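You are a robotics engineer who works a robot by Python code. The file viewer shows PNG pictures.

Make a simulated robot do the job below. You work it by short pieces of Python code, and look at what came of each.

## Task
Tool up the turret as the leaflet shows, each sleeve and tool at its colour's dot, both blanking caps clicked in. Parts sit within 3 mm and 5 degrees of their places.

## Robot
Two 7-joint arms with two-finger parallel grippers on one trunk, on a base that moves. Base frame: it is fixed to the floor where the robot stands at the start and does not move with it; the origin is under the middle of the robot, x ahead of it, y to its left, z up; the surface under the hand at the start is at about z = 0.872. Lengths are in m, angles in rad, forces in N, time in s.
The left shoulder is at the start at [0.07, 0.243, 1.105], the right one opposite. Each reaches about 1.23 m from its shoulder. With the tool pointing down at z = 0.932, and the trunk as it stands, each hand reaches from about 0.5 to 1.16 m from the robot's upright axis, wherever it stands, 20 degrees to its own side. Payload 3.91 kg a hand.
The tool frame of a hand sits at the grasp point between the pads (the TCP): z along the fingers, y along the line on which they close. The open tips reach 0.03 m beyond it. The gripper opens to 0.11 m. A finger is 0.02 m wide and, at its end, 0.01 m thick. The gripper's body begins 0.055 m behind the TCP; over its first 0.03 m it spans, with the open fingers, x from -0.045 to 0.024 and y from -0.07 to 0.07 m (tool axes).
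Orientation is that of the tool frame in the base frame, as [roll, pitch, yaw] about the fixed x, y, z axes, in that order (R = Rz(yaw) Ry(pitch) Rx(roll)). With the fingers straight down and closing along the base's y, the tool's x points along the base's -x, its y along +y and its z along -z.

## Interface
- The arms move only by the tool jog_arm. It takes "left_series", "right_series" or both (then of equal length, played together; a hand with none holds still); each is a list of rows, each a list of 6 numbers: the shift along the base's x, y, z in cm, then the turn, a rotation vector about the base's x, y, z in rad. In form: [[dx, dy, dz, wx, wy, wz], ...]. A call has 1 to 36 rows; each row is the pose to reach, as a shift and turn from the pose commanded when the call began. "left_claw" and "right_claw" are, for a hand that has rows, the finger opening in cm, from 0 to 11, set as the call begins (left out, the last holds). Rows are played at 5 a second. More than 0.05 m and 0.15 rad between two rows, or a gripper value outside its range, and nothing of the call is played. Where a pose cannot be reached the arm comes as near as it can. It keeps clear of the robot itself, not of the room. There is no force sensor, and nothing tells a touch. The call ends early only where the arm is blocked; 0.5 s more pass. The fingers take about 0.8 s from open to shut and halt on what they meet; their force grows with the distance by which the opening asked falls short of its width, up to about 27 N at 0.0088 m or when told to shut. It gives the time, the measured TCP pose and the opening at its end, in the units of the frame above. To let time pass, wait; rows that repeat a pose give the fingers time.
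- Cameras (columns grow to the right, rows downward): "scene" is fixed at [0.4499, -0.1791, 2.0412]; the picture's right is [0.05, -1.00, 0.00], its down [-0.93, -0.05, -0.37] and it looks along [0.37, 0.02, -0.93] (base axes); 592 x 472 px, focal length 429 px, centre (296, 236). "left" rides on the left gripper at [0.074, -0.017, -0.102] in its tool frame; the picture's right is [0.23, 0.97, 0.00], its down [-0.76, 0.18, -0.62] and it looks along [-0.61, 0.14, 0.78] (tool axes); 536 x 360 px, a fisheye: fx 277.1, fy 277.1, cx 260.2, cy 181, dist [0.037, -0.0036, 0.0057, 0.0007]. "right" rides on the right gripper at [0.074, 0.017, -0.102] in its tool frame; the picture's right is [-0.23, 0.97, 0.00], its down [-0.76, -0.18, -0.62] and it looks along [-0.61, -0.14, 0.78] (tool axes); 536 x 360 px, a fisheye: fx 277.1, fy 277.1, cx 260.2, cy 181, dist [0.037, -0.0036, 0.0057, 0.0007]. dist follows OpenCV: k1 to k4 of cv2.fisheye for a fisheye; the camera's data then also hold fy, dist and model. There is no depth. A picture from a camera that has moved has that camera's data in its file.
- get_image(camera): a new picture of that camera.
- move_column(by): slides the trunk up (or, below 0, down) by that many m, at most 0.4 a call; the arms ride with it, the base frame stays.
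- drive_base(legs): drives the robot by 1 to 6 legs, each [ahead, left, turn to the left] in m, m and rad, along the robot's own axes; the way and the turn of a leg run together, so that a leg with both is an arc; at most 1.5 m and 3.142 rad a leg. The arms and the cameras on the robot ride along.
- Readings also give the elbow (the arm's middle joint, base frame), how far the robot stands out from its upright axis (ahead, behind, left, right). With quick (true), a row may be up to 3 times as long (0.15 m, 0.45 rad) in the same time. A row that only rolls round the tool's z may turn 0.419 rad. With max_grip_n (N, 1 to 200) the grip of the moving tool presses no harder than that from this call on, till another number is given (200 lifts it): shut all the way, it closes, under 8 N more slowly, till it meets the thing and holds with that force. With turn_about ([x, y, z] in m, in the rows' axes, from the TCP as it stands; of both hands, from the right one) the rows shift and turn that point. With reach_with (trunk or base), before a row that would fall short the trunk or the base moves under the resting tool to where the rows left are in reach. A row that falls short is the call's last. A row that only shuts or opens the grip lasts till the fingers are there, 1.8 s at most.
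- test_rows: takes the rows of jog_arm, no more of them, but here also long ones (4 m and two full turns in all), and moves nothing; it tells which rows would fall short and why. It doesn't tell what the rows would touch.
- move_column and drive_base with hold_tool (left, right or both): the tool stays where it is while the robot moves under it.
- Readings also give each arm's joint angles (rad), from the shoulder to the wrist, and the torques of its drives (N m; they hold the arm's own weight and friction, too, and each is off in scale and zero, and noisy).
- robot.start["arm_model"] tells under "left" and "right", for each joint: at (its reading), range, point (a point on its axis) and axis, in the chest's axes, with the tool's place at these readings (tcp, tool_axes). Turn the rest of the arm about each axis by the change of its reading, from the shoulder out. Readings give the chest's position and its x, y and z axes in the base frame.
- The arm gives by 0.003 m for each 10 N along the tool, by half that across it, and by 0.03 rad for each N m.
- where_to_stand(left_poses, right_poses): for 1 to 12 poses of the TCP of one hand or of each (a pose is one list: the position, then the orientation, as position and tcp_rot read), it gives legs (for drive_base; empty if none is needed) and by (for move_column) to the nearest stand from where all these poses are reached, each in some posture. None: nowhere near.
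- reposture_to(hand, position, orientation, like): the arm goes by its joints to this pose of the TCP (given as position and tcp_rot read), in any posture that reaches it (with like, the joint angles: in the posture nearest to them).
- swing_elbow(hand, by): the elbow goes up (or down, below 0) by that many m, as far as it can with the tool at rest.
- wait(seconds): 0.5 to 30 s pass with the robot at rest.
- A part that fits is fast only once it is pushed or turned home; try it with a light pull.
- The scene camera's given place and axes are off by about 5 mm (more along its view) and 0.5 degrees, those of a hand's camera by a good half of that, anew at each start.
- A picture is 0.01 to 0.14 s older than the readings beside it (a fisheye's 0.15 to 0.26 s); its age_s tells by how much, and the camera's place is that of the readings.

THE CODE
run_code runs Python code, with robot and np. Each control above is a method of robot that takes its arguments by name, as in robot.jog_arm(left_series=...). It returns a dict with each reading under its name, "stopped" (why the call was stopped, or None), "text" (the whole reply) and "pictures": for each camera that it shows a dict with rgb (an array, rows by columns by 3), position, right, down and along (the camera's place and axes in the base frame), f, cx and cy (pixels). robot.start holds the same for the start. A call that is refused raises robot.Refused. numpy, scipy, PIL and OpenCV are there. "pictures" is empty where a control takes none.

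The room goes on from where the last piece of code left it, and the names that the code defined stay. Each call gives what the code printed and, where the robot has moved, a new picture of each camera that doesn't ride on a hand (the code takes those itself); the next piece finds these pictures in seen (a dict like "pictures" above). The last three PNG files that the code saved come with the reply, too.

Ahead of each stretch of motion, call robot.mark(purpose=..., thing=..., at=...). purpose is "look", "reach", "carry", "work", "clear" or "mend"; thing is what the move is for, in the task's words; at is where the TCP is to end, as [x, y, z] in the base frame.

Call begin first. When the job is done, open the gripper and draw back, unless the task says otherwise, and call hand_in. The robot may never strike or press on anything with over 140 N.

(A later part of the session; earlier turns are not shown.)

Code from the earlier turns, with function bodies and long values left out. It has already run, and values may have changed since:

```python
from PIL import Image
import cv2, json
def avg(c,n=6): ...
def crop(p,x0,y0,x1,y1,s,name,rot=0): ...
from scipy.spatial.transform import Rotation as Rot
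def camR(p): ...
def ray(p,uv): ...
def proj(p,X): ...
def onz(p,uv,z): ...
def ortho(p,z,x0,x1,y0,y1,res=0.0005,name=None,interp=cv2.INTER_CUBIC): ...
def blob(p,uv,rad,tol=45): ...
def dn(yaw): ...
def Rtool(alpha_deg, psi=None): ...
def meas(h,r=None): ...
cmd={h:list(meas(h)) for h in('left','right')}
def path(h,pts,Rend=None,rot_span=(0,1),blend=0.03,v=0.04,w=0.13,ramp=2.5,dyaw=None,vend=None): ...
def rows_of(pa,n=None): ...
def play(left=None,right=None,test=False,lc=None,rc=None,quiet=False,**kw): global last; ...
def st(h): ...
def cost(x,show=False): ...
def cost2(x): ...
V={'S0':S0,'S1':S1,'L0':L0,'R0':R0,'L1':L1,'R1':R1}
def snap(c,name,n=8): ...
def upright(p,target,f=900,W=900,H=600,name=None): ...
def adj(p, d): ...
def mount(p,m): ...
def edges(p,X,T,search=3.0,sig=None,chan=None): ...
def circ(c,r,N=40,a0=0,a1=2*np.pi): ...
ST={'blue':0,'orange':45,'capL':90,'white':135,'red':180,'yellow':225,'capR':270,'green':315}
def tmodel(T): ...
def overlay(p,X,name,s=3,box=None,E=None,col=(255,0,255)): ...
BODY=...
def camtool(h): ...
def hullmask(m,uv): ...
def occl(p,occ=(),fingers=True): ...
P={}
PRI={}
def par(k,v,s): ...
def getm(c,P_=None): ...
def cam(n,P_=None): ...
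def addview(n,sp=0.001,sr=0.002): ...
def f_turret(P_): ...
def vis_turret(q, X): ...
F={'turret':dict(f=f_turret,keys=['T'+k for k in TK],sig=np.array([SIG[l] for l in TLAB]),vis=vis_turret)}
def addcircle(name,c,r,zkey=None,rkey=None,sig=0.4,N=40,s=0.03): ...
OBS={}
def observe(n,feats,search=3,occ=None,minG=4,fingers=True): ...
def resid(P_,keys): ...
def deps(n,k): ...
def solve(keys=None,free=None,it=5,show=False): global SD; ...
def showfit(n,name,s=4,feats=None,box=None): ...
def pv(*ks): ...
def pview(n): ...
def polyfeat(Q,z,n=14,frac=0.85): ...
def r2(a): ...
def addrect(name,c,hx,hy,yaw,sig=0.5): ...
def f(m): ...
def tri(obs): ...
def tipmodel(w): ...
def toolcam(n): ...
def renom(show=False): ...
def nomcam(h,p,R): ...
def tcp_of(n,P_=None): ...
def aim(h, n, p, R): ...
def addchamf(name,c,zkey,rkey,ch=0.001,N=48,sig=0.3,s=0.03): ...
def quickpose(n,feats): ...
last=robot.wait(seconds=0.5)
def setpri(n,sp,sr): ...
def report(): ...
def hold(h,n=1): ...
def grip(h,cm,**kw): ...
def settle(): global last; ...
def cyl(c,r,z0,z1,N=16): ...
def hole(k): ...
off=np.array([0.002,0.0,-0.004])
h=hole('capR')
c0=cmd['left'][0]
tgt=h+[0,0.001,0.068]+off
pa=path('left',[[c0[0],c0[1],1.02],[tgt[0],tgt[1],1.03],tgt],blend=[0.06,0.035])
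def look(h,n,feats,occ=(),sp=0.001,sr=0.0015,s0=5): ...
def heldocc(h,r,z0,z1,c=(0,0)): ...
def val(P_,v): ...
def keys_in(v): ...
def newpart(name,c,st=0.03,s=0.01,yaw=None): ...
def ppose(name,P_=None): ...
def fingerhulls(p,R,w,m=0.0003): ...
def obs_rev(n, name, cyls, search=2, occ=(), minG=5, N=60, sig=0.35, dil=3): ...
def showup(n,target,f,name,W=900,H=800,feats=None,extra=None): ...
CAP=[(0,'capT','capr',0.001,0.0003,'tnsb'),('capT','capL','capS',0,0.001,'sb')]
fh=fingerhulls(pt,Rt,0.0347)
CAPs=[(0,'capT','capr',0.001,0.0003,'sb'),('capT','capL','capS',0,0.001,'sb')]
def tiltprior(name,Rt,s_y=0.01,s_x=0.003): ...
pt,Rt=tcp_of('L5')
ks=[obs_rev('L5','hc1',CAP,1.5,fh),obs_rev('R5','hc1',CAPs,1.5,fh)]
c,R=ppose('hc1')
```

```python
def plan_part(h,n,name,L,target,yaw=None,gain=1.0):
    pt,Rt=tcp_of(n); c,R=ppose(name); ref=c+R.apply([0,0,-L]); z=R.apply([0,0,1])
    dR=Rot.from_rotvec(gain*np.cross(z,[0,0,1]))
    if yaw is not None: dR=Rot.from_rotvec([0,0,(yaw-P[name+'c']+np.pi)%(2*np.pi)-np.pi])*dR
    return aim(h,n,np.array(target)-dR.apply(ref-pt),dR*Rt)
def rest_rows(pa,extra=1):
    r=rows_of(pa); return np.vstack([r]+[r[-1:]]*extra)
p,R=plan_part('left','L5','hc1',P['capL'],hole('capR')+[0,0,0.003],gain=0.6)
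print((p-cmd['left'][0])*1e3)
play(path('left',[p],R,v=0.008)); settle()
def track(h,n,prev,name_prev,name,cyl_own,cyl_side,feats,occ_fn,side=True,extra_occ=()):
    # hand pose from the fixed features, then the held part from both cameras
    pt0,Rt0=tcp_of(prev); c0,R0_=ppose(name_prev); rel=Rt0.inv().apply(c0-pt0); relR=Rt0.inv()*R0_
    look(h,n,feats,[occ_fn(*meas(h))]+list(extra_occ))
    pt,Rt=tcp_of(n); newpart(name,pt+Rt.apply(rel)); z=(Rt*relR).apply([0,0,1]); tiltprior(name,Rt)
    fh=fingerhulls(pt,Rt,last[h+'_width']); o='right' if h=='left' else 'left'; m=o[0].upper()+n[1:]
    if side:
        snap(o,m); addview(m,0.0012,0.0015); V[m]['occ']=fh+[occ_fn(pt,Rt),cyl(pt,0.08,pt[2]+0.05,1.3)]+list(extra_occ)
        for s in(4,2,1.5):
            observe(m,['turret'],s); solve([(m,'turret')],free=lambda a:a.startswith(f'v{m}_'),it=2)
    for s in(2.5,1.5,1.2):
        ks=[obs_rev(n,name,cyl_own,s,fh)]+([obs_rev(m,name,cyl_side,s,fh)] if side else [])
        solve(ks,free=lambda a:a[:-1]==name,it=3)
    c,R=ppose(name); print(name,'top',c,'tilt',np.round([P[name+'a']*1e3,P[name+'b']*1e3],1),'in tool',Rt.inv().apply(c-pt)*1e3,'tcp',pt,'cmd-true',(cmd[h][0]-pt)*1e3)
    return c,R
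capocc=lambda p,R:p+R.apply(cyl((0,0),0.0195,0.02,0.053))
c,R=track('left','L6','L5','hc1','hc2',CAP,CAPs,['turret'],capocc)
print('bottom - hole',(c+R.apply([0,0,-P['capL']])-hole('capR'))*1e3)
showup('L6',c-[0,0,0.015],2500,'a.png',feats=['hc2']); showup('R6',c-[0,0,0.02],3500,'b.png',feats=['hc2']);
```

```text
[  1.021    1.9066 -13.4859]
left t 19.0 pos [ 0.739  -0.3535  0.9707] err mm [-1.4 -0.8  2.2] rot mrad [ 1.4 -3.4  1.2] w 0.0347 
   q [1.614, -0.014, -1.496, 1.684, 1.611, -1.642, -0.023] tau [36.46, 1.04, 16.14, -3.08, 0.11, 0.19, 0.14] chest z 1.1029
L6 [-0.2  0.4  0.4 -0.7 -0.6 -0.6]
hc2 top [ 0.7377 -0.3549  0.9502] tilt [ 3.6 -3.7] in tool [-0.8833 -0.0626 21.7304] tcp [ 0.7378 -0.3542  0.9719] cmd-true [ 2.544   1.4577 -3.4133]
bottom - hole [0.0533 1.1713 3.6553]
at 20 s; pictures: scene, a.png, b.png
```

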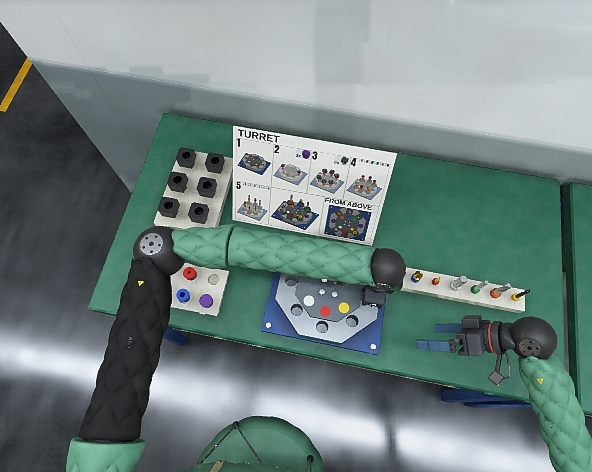

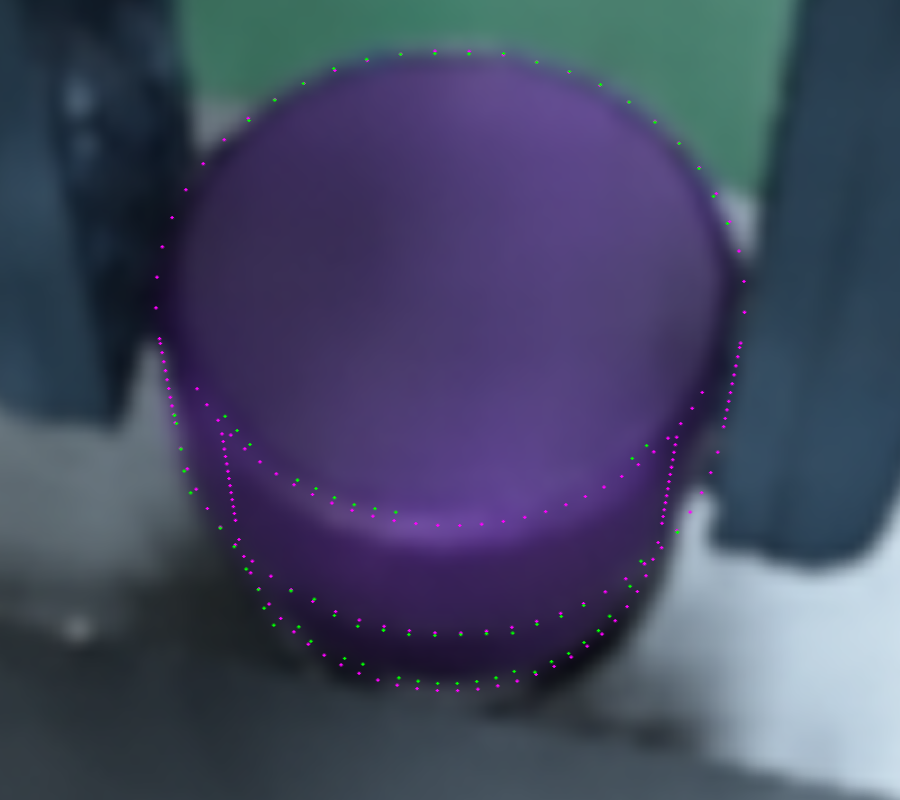

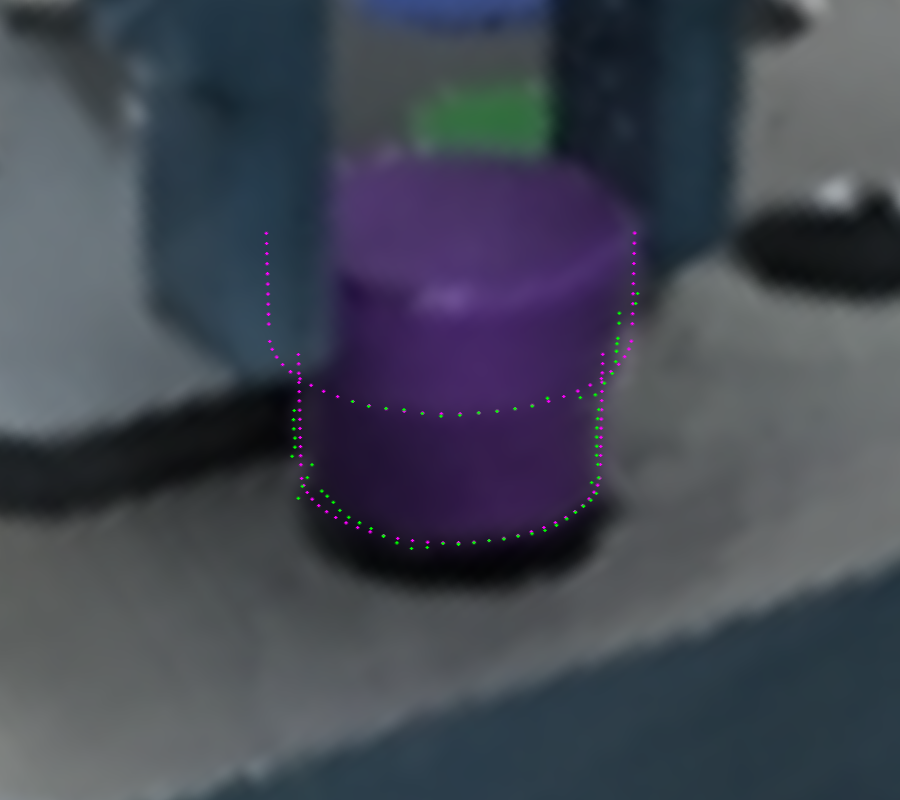

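```python
p,R=plan_part('left','L6','hc2',P['capL'],hole('capR')+[0,0.0001,-0.006],gain=0.0)
c0=cmd['left'][0]; print((p-c0)*1e3)
play(path('left',[[p[0],p[1],c0[2]-0.002],p],None,v=0.004,blend=0.002)); settle()
c,R=track('left','L7','L6','hc2','hc3',CAP[:1],CAPs[:1],['turret'],capocc)
print('bottom - hole',(c+R.apply([0,0,-P['capL']])-hole('capR'))*1e3)
showup('L7',c-[0,0,0.015],2500,'a.png',feats=['hc3']); showup('R7',c-[0,0,0.02],3500,'b.png',feats=['hc3']);
```

```text
[-0.0533 -1.0713 -9.6553]
left t 20.8 pos [ 0.7374 -0.3539  0.9592] err mm [-2.9 -0.1  0.4] rot mrad [ 0.5 -2.2  1.2] w 0.0347 
   q [1.604, -0.016, -1.504, 1.686, 1.6, -1.634, -0.021] tau [35.22, -1.03, 16.81, -2.25, 0.16, 0.26, 0.13] chest z 1.1029
L7 [ 0.3  1.1  0.3 -1.1 -0.3  0.7]
hc3 top [ 0.7374 -0.3558  0.9394] tilt [11.1 -3.3] in tool [-1.1101  0.2159 22.0201] tcp [ 0.7373 -0.3548  0.9615] cmd-true [ 3.0474  1.066  -2.6481]
bottom - hole [-0.2753  0.4325 -7.0535]
at 21 s; pictures: scene, a.png, b.png
```

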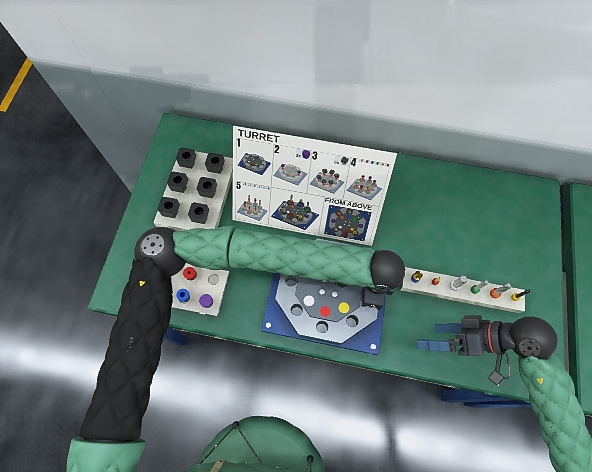

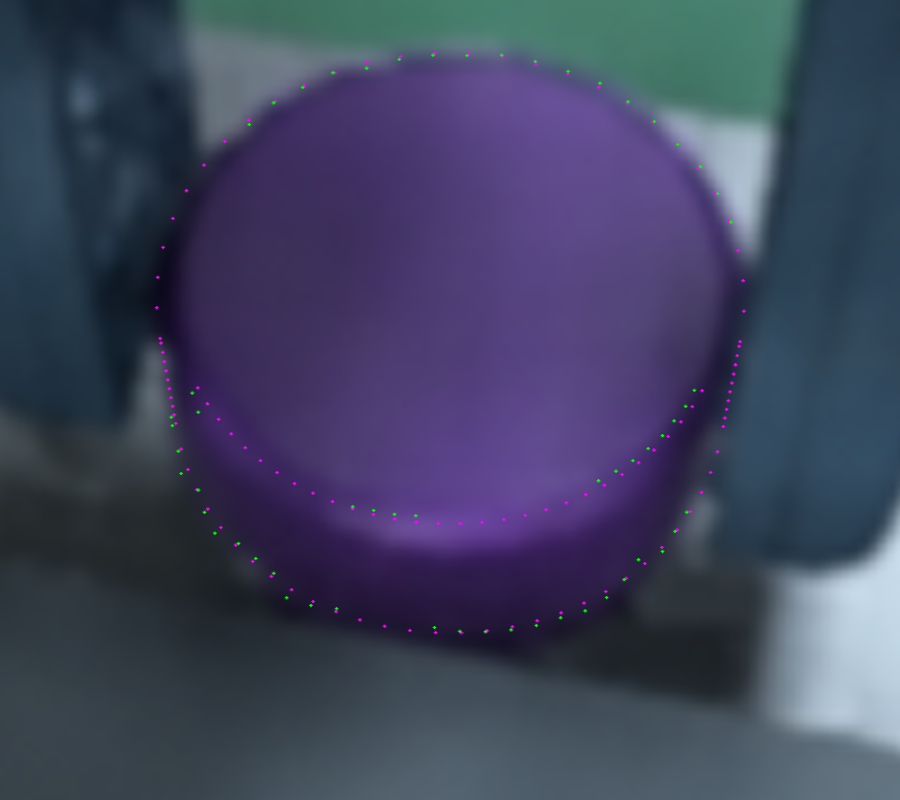

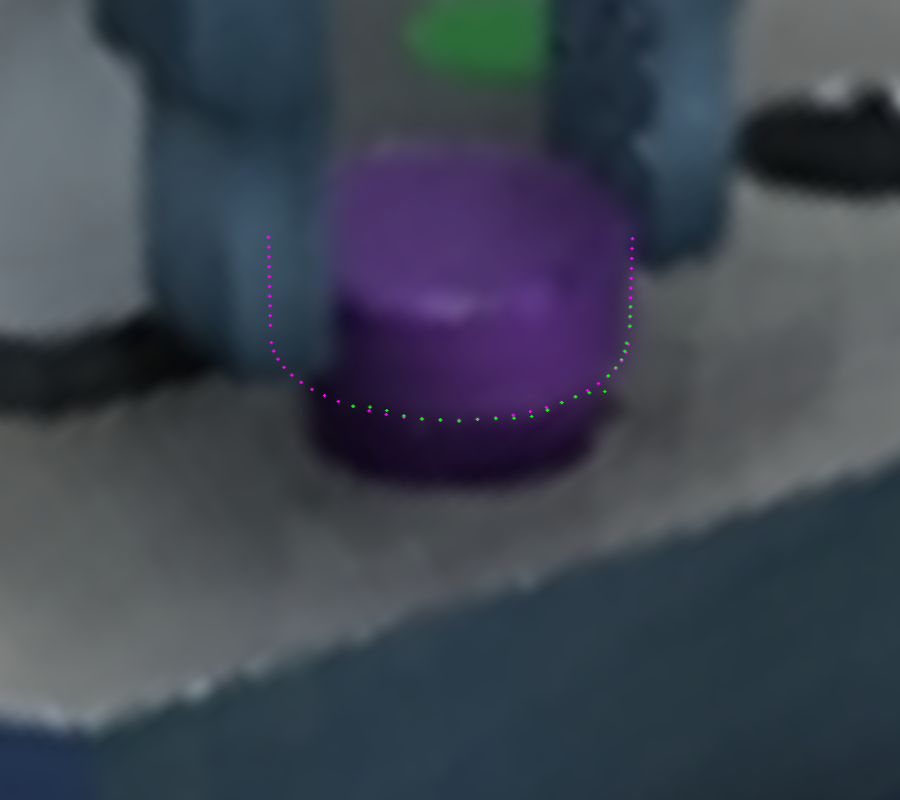

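```python
robot.mark(purpose='work',thing='first blanking cap: press until it clicks',at=[0.7375,-0.355,0.951])
c0=cmd['left'][0]
play(path('left',[c0+[0,-0.0004,-0.016]],None,v=0.003)); settle(); st('left')
c,R=track('left','L8','L7','hc3','hc4',CAP[:1],CAPs[:1],['turret'],capocc)
print('top above ring',(c-hole('capR'))*1e3)
showup('L8',c-[0,0,0.01],2500,'a.png',feats=['hc4']); showup('R8',c-[0,0,0.01],3500,'b.png',feats=['hc4']);
```

```text
left t 23.1 pos [ 0.7378 -0.3545  0.9514] err mm [-2.5 -0.3  8.6] rot mrad [-3.1  0.3  3.2] w 0.0347 
   q [1.592, -0.016, -1.51, 1.682, 1.59, -1.627, -0.024] tau [30.35, -2.36, 9.89, -2.51, 0.13, 0.51, 0.15] chest z 1.1028
left t 23.6 pos [ 0.7378 -0.3545  0.9514] err mm [-2.5 -0.3  8.6] rot mrad [-3.1  0.3  3.2] w 0.0347 
   q [1.592, -0.016, -1.511, 1.681, 1.59, -1.627, -0.024] tau [29.45, -1.18, 10.65, -1.34, 0.11, 0.7, -0.1] chest z 1.1027
L8 [-0.5  1.2 -0.2 -0.7 -0.4 -0.6]
hc4 top [ 0.7377 -0.3561  0.9308] tilt [ 7.8 -0.9] in tool [-1.3629  0.1394 22.0227] tcp [ 0.7377 -0.3548  0.9528] cmd-true [  2.6132   0.5975 -10.0247]
top above ring [-0.0957 -0.1104 13.0704]
at 24 s; pictures: scene, a.png, b.png
```

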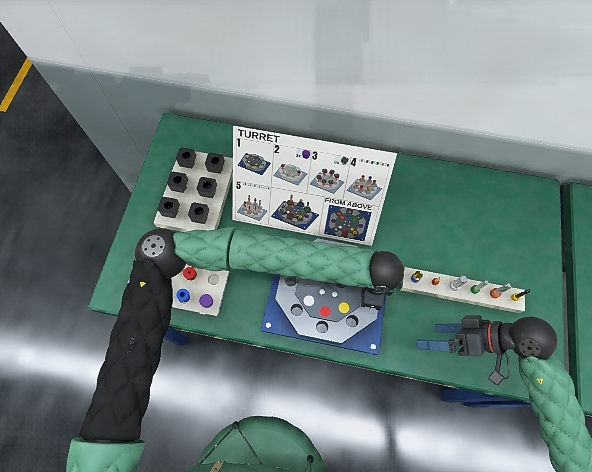

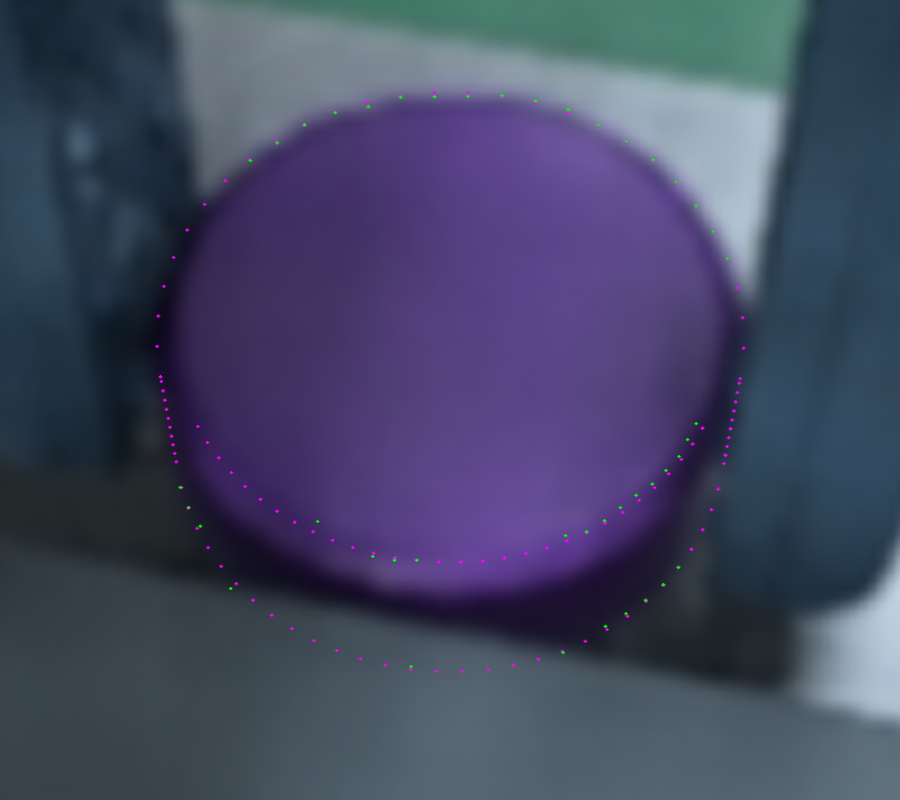

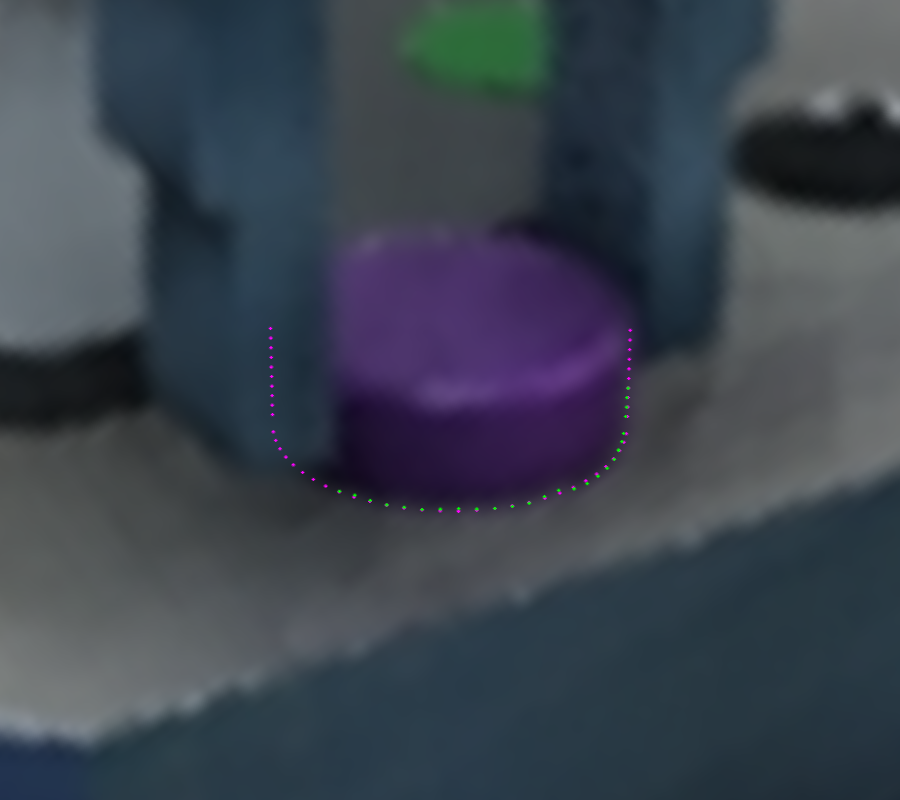

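```python
c0=cmd['left'][0]
play(path('left',[c0+[0,0,-0.008]],None,v=0.003))
snap('right','R9'); addview('R9')
for i in range(6): P[f'vR9_{i}']=P[f'vR8_{i}']
upright(cam('R9'),hole('capR')+[0,0,0.003],3500,900,600,'c.png')
robot.mark(purpose='work',thing='first blanking cap: light pull to check it',at=[0.7375,-0.355,0.953])
play(path('left',[c0+[0,0,0.0075+0.004]],None,v=0.005)); settle(); st('left')
c,R=track('left','L10','L8','hc4','hc5',CAP[:1],CAPs[:1],['turret'],capocc)
print('top above ring',(c-hole('capR'))*1e3)
showup('L10',c-[0,0,0.01],2500,'a.png',feats=['hc5']); showup('R10',hole('capR')+[0,0,0.003],3500,'b.png',H=600,feats=['hc5']);
```

```text
left t 25.0 pos [ 0.7386 -0.3555  0.9473] err mm [-1.7 -1.3 12.5] rot mrad [-3.9 -4.6  1.2] w 0.0348 
   q [1.587, -0.016, -1.515, 1.681, 1.583, -1.623, -0.026] tau [25.21, -1.95, 5.15, -1.4, 0.0, 0.88, -0.07] chest z 1.1024
left t 26.6 pos [ 0.7367 -0.3549  0.9544] err mm [-3.6 -0.7  0.1] rot mrad [-0.2 -7.2  4.1] w 0.0344 
   q [1.597, -0.016, -1.504, 1.689, 1.587, -1.634, -0.017] tau [37.14, -2.37, 18.13, -0.73, 0.78, -0.23, 0.07] chest z 1.1022
left t 27.1 pos [ 0.7367 -0.3549  0.9546] err mm [-3.6 -0.7  0.3] rot mrad [-0.2 -7.2  4.1] w 0.0344 
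   q [1.597, -0.016, -1.504, 1.689, 1.587, -1.634, -0.017] tau [36.25, -4.0, 17.77, -0.19, 1.05, -0.06, 0.03] chest z 1.1022
L10 [-0.2  0.6  1.1 -0.9 -0.7 -1.4]
hc5 top [ 0.7373 -0.3575  0.9327] tilt [-2.4 -9.4] in tool [-2.546   0.3834 23.7749] tcp [ 0.7371 -0.3551  0.9565] cmd-true [ 3.2479  0.9266 -2.1433]
top above ring [-0.4804 -1.5857 14.928 ]
at 27 s; pictures: scene, c.png, a.png, b.png
```

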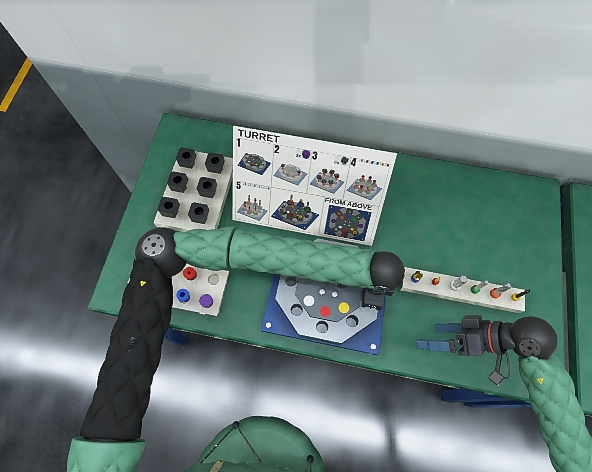

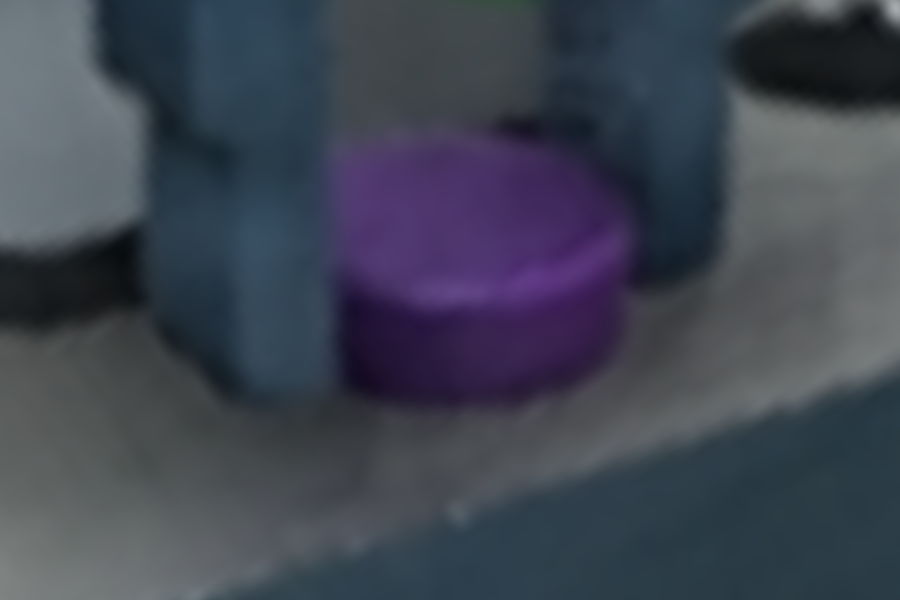

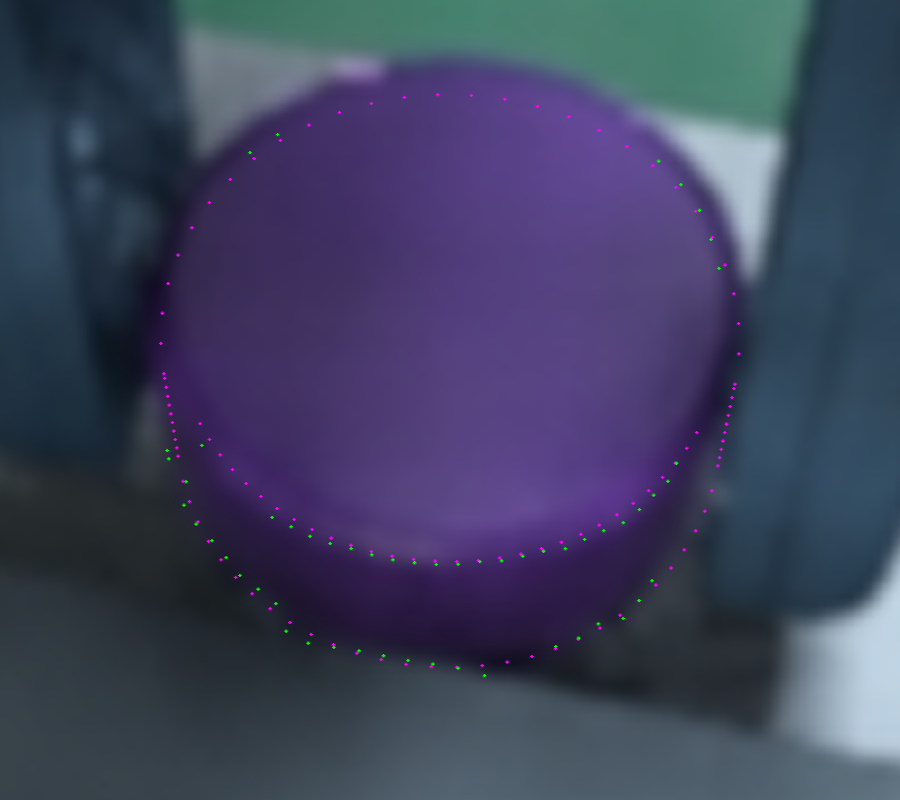

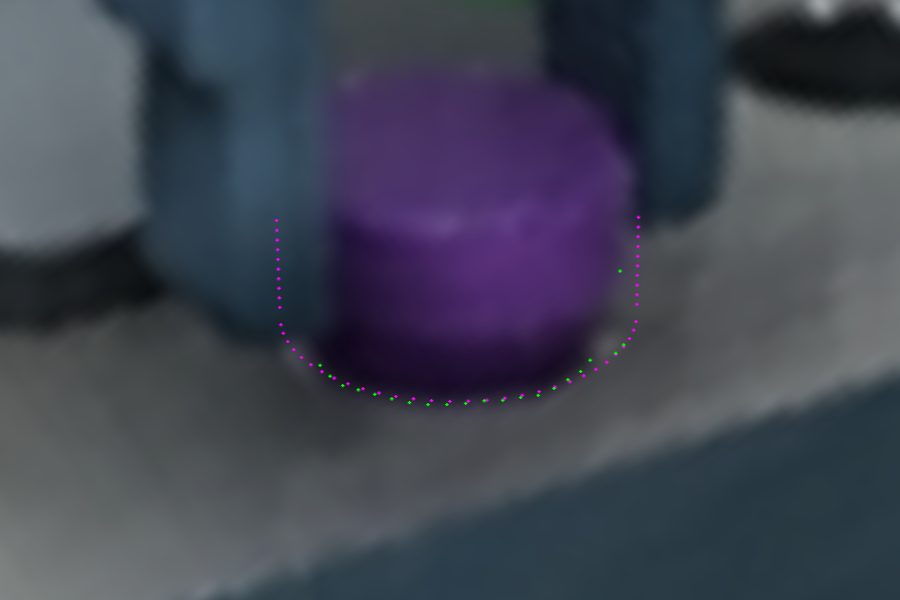

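```python
V['R9']['occ']=V['R8']['occ']
for s in(3,2,1.5):
    observe('R9',['turret'],s); solve([('R9','turret')],free=lambda a:a.startswith('vR9_'),it=2)
ims=[]
h=hole('capR')
ex=np.vstack([circ(h+[0,0,z],P['capr'],50)[0] for z in(0,0.011)])
for n in('R7','R8','R9','R10'):
    im,u=upright(cam(n),h+[0,0,0.008],4000,600,500); ims.append(overlay(u,ex,None,1,[0,0,600,500]))
Image.fromarray(np.vstack([np.hstack(ims[:2]),np.hstack(ims[2:])])).save('a.png')
prof=[]
for n in('R8','R9','R10'):
    im,u=upright(cam(n),h+[0,0,0.008],4000,600,500); prof.append(im[:,290:330].astype(float).mean(1))
import matplotlib; matplotlib.use('Agg'); import matplotlib.pyplot as plt
plt.figure(figsize=(11,5))
for pr,n in zip(prof,('R8','R9','R10')): plt.plot(pr[:,2]-pr[:,1],label=n+' B-G'); plt.plot(pr[:,1],'--',label=n+' G')
plt.legend(); plt.grid(); plt.savefig('b.png'); plt.close()
print(np.linalg.norm(h-cam('R8')['position'])/4000*1e3,'mm/px')
```

```text
Traceback (most recent call last):
  File "code31", line 14, in <module>
    import matplotlib; matplotlib.use('Agg'); import matplotlib.pyplot as plt
    ^^^^^^^^^^^^^^^^^
ModuleNotFoundError: No module named 'matplotlib'
at 27 s; pictures: a.png
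```

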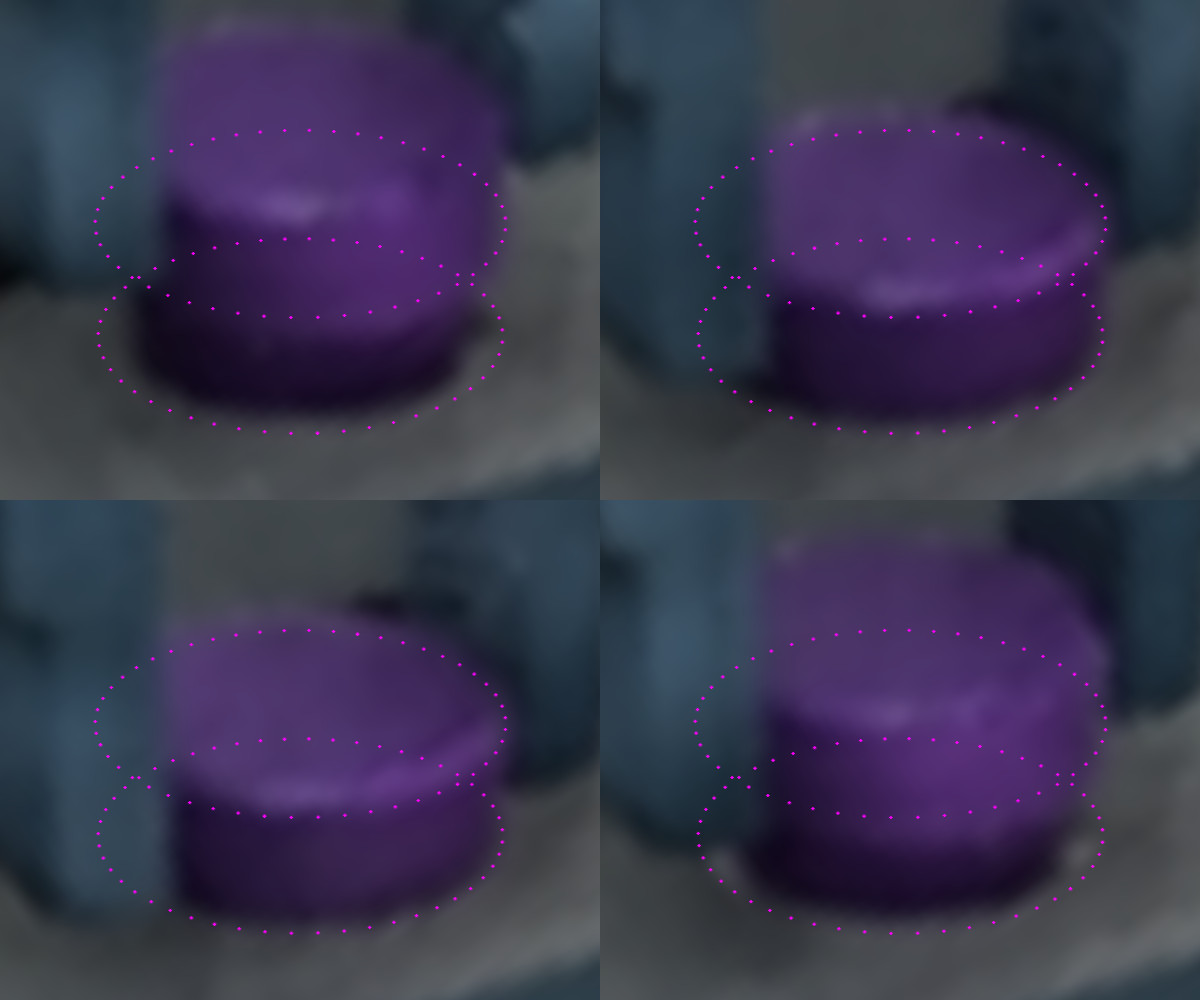

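```python
robot.mark(purpose='mend',thing='first blanking cap: lift clear and seat again',at=[0.7375,-0.355,0.9495])
pt,Rt=tcp_of('L10'); c=pt+Rt.apply([-0.0013,0.0002,0.018])
for k,v in zip('xyz',c): P['hc5'+k]=v
c0=cmd['left'][0]
play(path('left',[c0+[0,0,0.0105]],None,v=0.006)); settle()
capocc=lambda p,R:p+R.apply(cyl((0,0),0.0195,0.016,0.053))
c,R=track('left','L11','L10','hc5','hc6',CAP,CAPs,['turret'],capocc)
print('bottom - hole',(c+R.apply([0,0,-P['capL']])-hole('capR'))*1e3)
showup('L11',c-[0,0,0.015],2500,'a.png',feats=['hc6']); showup('R11',c-[0,0,0.02],3500,'b.png',feats=['hc6']);
```

```text
left t 28.2 pos [ 0.7381 -0.3544  0.9666] err mm [-2.2 -0.2  1.8] rot mrad [-2.2  0.2  2.2] w 0.0344 
   q [1.616, -0.014, -1.508, 1.684, 1.613, -1.628, -0.023] tau [37.14, -0.01, 16.0, -1.94, 0.09, 0.26, 0.03] chest z 1.1046
L11 [-0.9 -0.6  1.  -0.7 -0.4 -1.1]
hc6 top [ 0.7373 -0.3552  0.9501] tilt [-4.5 -3.8] in tool [-0.6238  0.022  17.7515] tcp [ 0.7373 -0.3547  0.9679] cmd-true [ 2.9844  0.534  -3.0701]
bottom - hole [-0.3272  0.5825  3.6385]
at 29 s; pictures: scene, a.png, b.png
```

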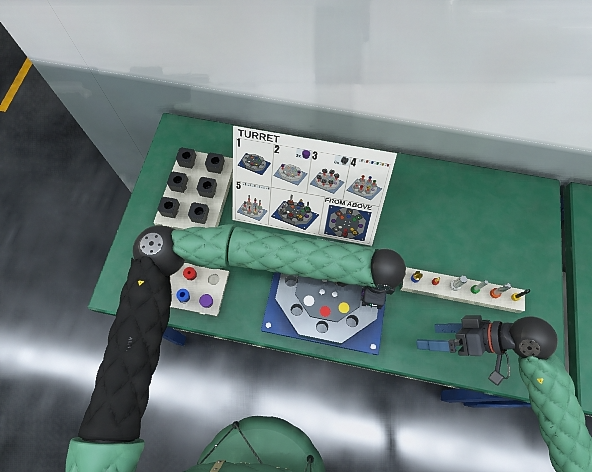

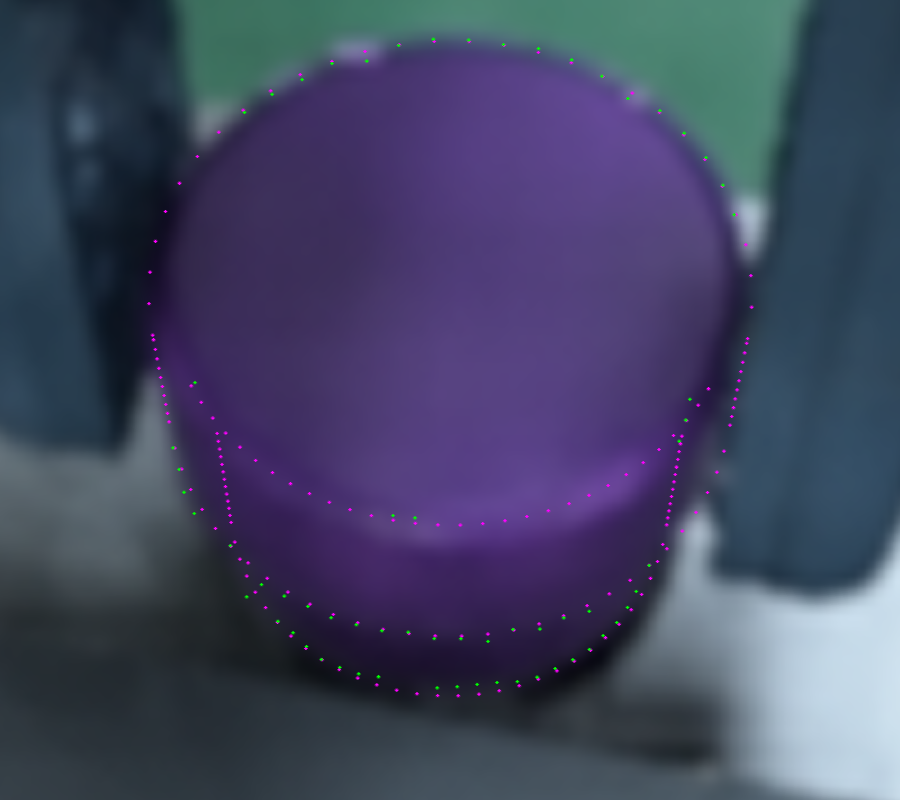

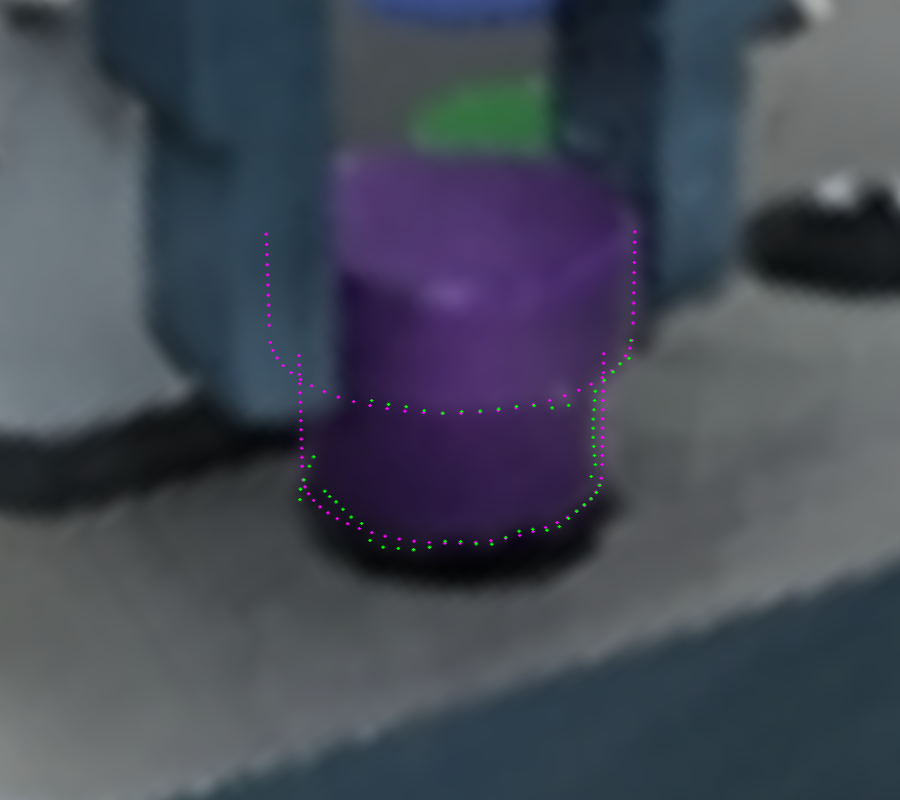

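```python
c0=cmd['left'][0]
play(path('left',[c0+[0.0002,-0.0004,-0.003],c0+[0.0002,-0.0004,-0.018]],None,v=0.005,blend=0.002))
grip('left',4.3)
robot.mark(purpose='work',thing='first blanking cap: press it home with the fingertips',at=[0.7377,-0.356,0.961])
c0=cmd['left'][0]
play(path('left',[c0+[0,-0.001,0.017]],None,v=0.012))
grip('left',0.6)
def seat(n,name,k,cyl_own,cyl_side,occ=(),h='left',z0=0.013,free='xyz'):
    o='right' if h=='left' else 'left'; m=o[0].upper()+n[1:]
    look(h,n,['turret'],[cyl(hole(k),0.02,0.918,0.935)]+list(occ)); pt,Rt=tcp_of(n); fh=fingerhulls(pt,Rt,last[h+'_width'])
    snap(o,m); addview(m,0.0012,0.0015); V[m]['occ']=fh+[cyl(hole(k),0.02,0.918,0.935),cyl(pt,0.08,pt[2]+0.05,1.3)]+list(occ)
    for s in(4,2,1.5):
        observe(m,['turret'],s); solve([(m,'turret')],free=lambda a:a.startswith(f'v{m}_'),it=2)
    print('tcp',pt,'cmd-true',(cmd[h][0]-pt)*1e3)
    return m
def capview(m,k,name=None):
    h=hole(k); ex=np.vstack([circ(h+[0,0,z],P['capr'],50)[0] for z in(0,0.011)])
    im,u=upright(cam(m),h+[0,0,0.008],4000*np.linalg.norm(h-cam(m)['position'])/0.35,600,500); return overlay(u,ex,name,1,[0,0,600,500])
m=seat('L12',None,'capR',None,None)
Image.fromarray(np.hstack([capview('R8','capR'),capview(m,'capR')])).save('a.png'); crop(V['L12'],160,60,360,240,4,'b.png')
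```

```text
left t 30.6 pos [ 0.7378 -0.3552  0.9484] err mm [-2.7 -0.6  1.6] rot mrad [1.  0.7 1.2] w 0.0344 
   q [1.599, -0.014, -1.524, 1.684, 1.593, -1.616, -0.024] tau [35.83, 1.05, 16.63, -1.25, -0.01, -0.17, 0.2] chest z 1.1046
left t 31.1 pos [ 0.7383 -0.3541  0.949 ] err mm [-2.2  0.5  2.2] rot mrad [1.  0.7 3.2] w 0.0426 
   q [1.599, -0.016, -1.524, 1.684, 1.595, -1.616, -0.023] tau [37.2, 0.49, 16.91, -1.82, -0.1, 0.16, 0.17] chest z 1.1046
left t 32.1 pos [ 0.7386 -0.3565  0.9655] err mm [-1.9 -0.9  1.7] rot mrad [1.  0.7 3.2] w 0.0426 
   q [1.613, -0.019, -1.506, 1.677, 1.609, -1.632, -0.024] tau [35.57, 0.11, 17.27, -2.72, 0.3, 0.02, 0.13] chest z 1.1046
left t 33.1 pos [ 0.7375 -0.3569  0.9643] err mm [-3.  -1.3  0.5] rot mrad [2.  0.6 2.2] w 0.0052 
   q [1.611, -0.021, -1.506, 1.679, 1.609, -1.634, -0.023] tau [36.61, -0.95, 17.45, -1.08, 0.11, 0.19, 0.17] chest z 1.1046
L12 [-0.1  1.   1.4 -0.4  0.2 -0.1]
tcp [ 0.737  -0.3573  0.967 ] cmd-true [ 3.5382  1.721  -3.1415]
at 33 s; pictures: scene, a.png, b.png
```

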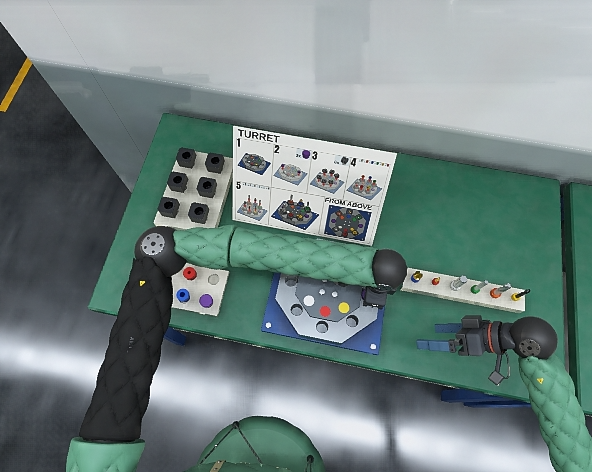

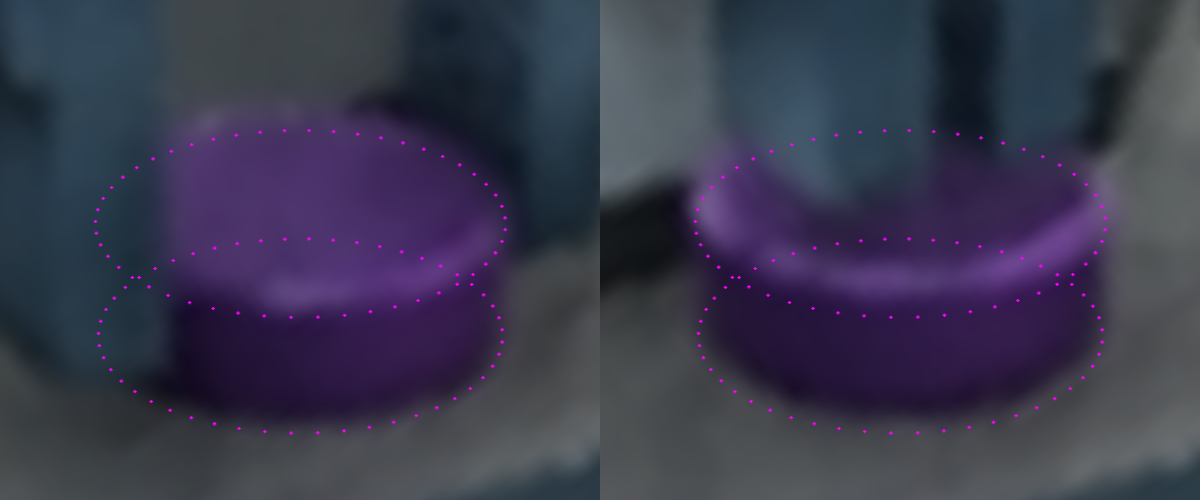

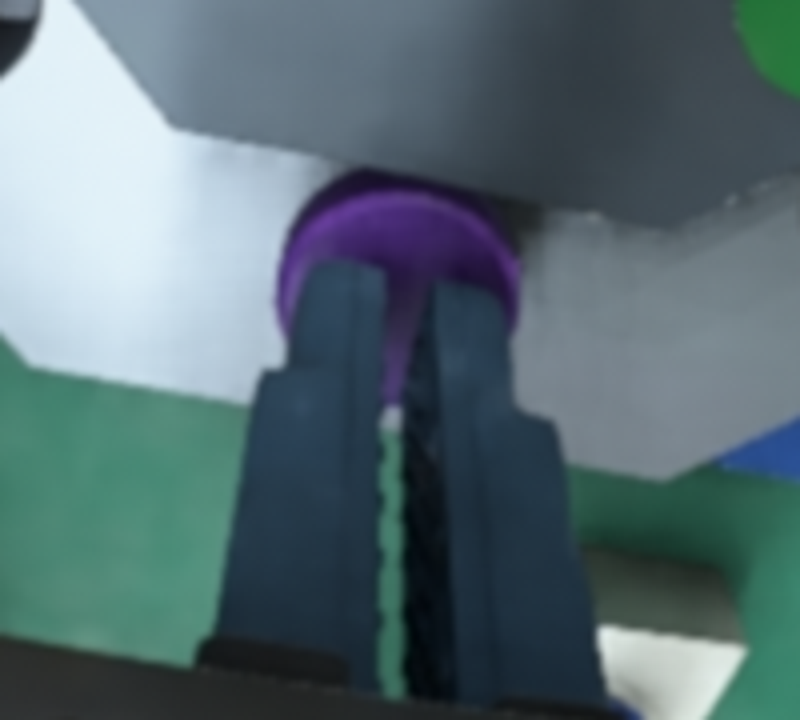

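```python
c0=cmd['left'][0].copy()
play(path('left',[c0+[0.0005,0.001,-0.004],c0+[0.0005,0.001,-0.024]],None,v=0.005,blend=0.002))
m=seat('L13',None,'capR',None,None)
Image.fromarray(np.vstack([np.hstack([capview('R8','capR'),capview(m,'capR')]),np.hstack([capview('R12','capR'),capview('R9','capR')])])).save('a.png')
```

```text
left t 34.8 pos [ 0.7384 -0.356   0.9591] err mm [-2.6 -1.4 19.3] rot mrad [-6.3 -0.2  3.2] w 0.0052 
   q [1.6, -0.019, -1.51, 1.676, 1.599, -1.625, -0.028] tau [19.29, 0.64, 0.19, -2.12, -0.2, -0.47, -0.1] chest z 1.1047
L13 [-0.7  1.   0.6 -1.2  0.2  0.1]
tcp [ 0.7373 -0.3565  0.961 ] cmd-true [  3.6943   1.9285 -21.197 ]
at 35 s; pictures: scene, a.png
```

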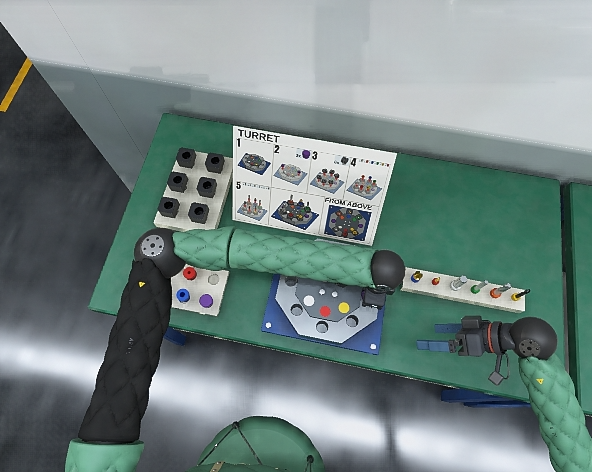

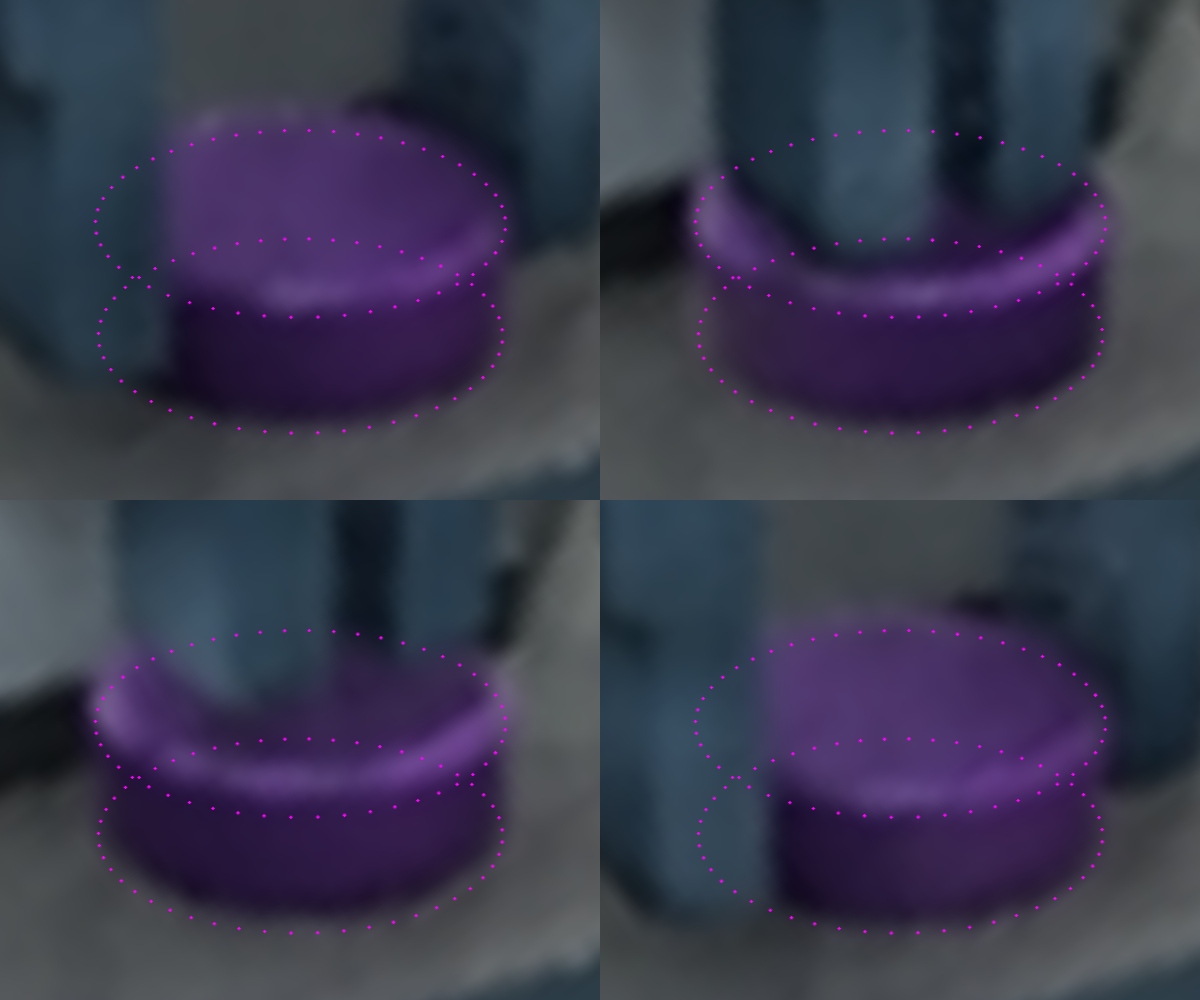

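```python
robot.mark(purpose='work',thing='first blanking cap: light pull to check it',at=[0.7377,-0.356,0.953])
c0=cmd['left'][0].copy()
play(path('left',[c0+[0,0,0.0215]],None,v=0.012))
grip('left',4.3)
m=seat('L14',None,'capR',None,None)
pt,Rt=tcp_of('L14'); h=hole('capR')
p,R=aim('left','L14',[h[0],h[1],h[2]+0.013+0.022],Rt)
play(path('left',[p],None,v=0.008))
grip('left',0,max_grip_n=4)
m2=seat('L15',None,'capR',None,None)
c0=cmd['left'][0].copy()
play(path('left',[c0+[0,0,0.007]],None,v=0.003)); settle(); st('left')
m3=seat('L16',None,'capR',None,None)
Image.fromarray(np.vstack([np.hstack([capview('R13','capR'),capview(m,'capR')]),np.hstack([capview(m2,'capR'),capview(m3,'capR')])])).save('a.png')
```

```text
left t 36.1 pos [ 0.7386 -0.3557  0.9621] err mm [-2.4 -1.1  0.8] rot mrad [ 0.7 -1.2  4.2] w 0.0053 
   q [1.606, -0.016, -1.503, 1.681, 1.604, -1.637, -0.024] tau [35.64, -1.68, 16.36, -1.65, 0.07, 0.1, -0.04] chest z 1.1044
left t 36.6 pos [ 0.7385 -0.3559  0.9618] err mm [-2.5 -1.3  0.5] rot mrad [2.9 0.4 4.2] w 0.0434 
   q [1.606, -0.017, -1.504, 1.681, 1.604, -1.637, -0.024] tau [36.92, 0.38, 16.67, -2.45, 0.09, 0.31, -0.05] chest z 1.1045
L14 [ 1.   0.   0.4 -0.9  0.7  1.6]
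tcp [ 0.7384 -0.3553  0.9644] cmd-true [ 2.6664  0.7353 -3.0435]
left t 37.7 pos [ 0.7392 -0.3553  0.9511] err mm [-1.2 -0.1  1.4] rot mrad [2.9 0.4 4.2] w 0.0434 
   q [1.593, -0.019, -1.515, 1.681, 1.592, -1.628, -0.023] tau [37.4, -0.83, 16.56, -1.57, 0.08, 0.16, 0.17] chest z 1.1045
left t 38.6 pos [ 0.739  -0.3555  0.951 ] err mm [-1.4 -0.3  1.3] rot mrad [-5.6  3.9  0.2] w 0.0355 
   q [1.59, -0.016, -1.511, 1.682, 1.59, -1.625, -0.024] tau [37.61, -0.39, 17.33, -1.58, -0.05, 0.0, 0.36] chest z 1.1045
L15 [-1.3 -1.  -0.1 -1.7 -0.  -0.2]
tcp [ 0.7376 -0.3565  0.9522] cmd-true [ 2.8456  1.3082 -2.4989]
left t 39.9 pos [ 0.7384 -0.3555  0.9571] err mm [-2.  -0.3  0.4] rot mrad [-5.6  3.9  0.2] w 0.0355 
   q [1.595, -0.017, -1.504, 1.679, 1.597, -1.632, -0.026] tau [36.54, 0.83, 16.19, -3.21, -0.13, -0.08, -0.04] chest z 1.1045
left t 40.4 pos [ 0.7384 -0.3555  0.9571] err mm [-2.  -0.3  0.4] rot mrad [-5.3  5.9  0.2] w 0.0355 
   q [1.595, -0.017, -1.504, 1.679, 1.599, -1.632, -0.026] tau [37.75, 2.24, 15.48, -3.09, -0.29, -0.01, 0.13] chest z 1.1045
L16 [-0.9  0.1  0.6 -0.7  0.3  0.3]
tcp [ 0.7381 -0.3565  0.959 ] cmd-true [ 2.3743  1.2856 -2.2637]
at 40 s; pictures: scene, a.png
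```

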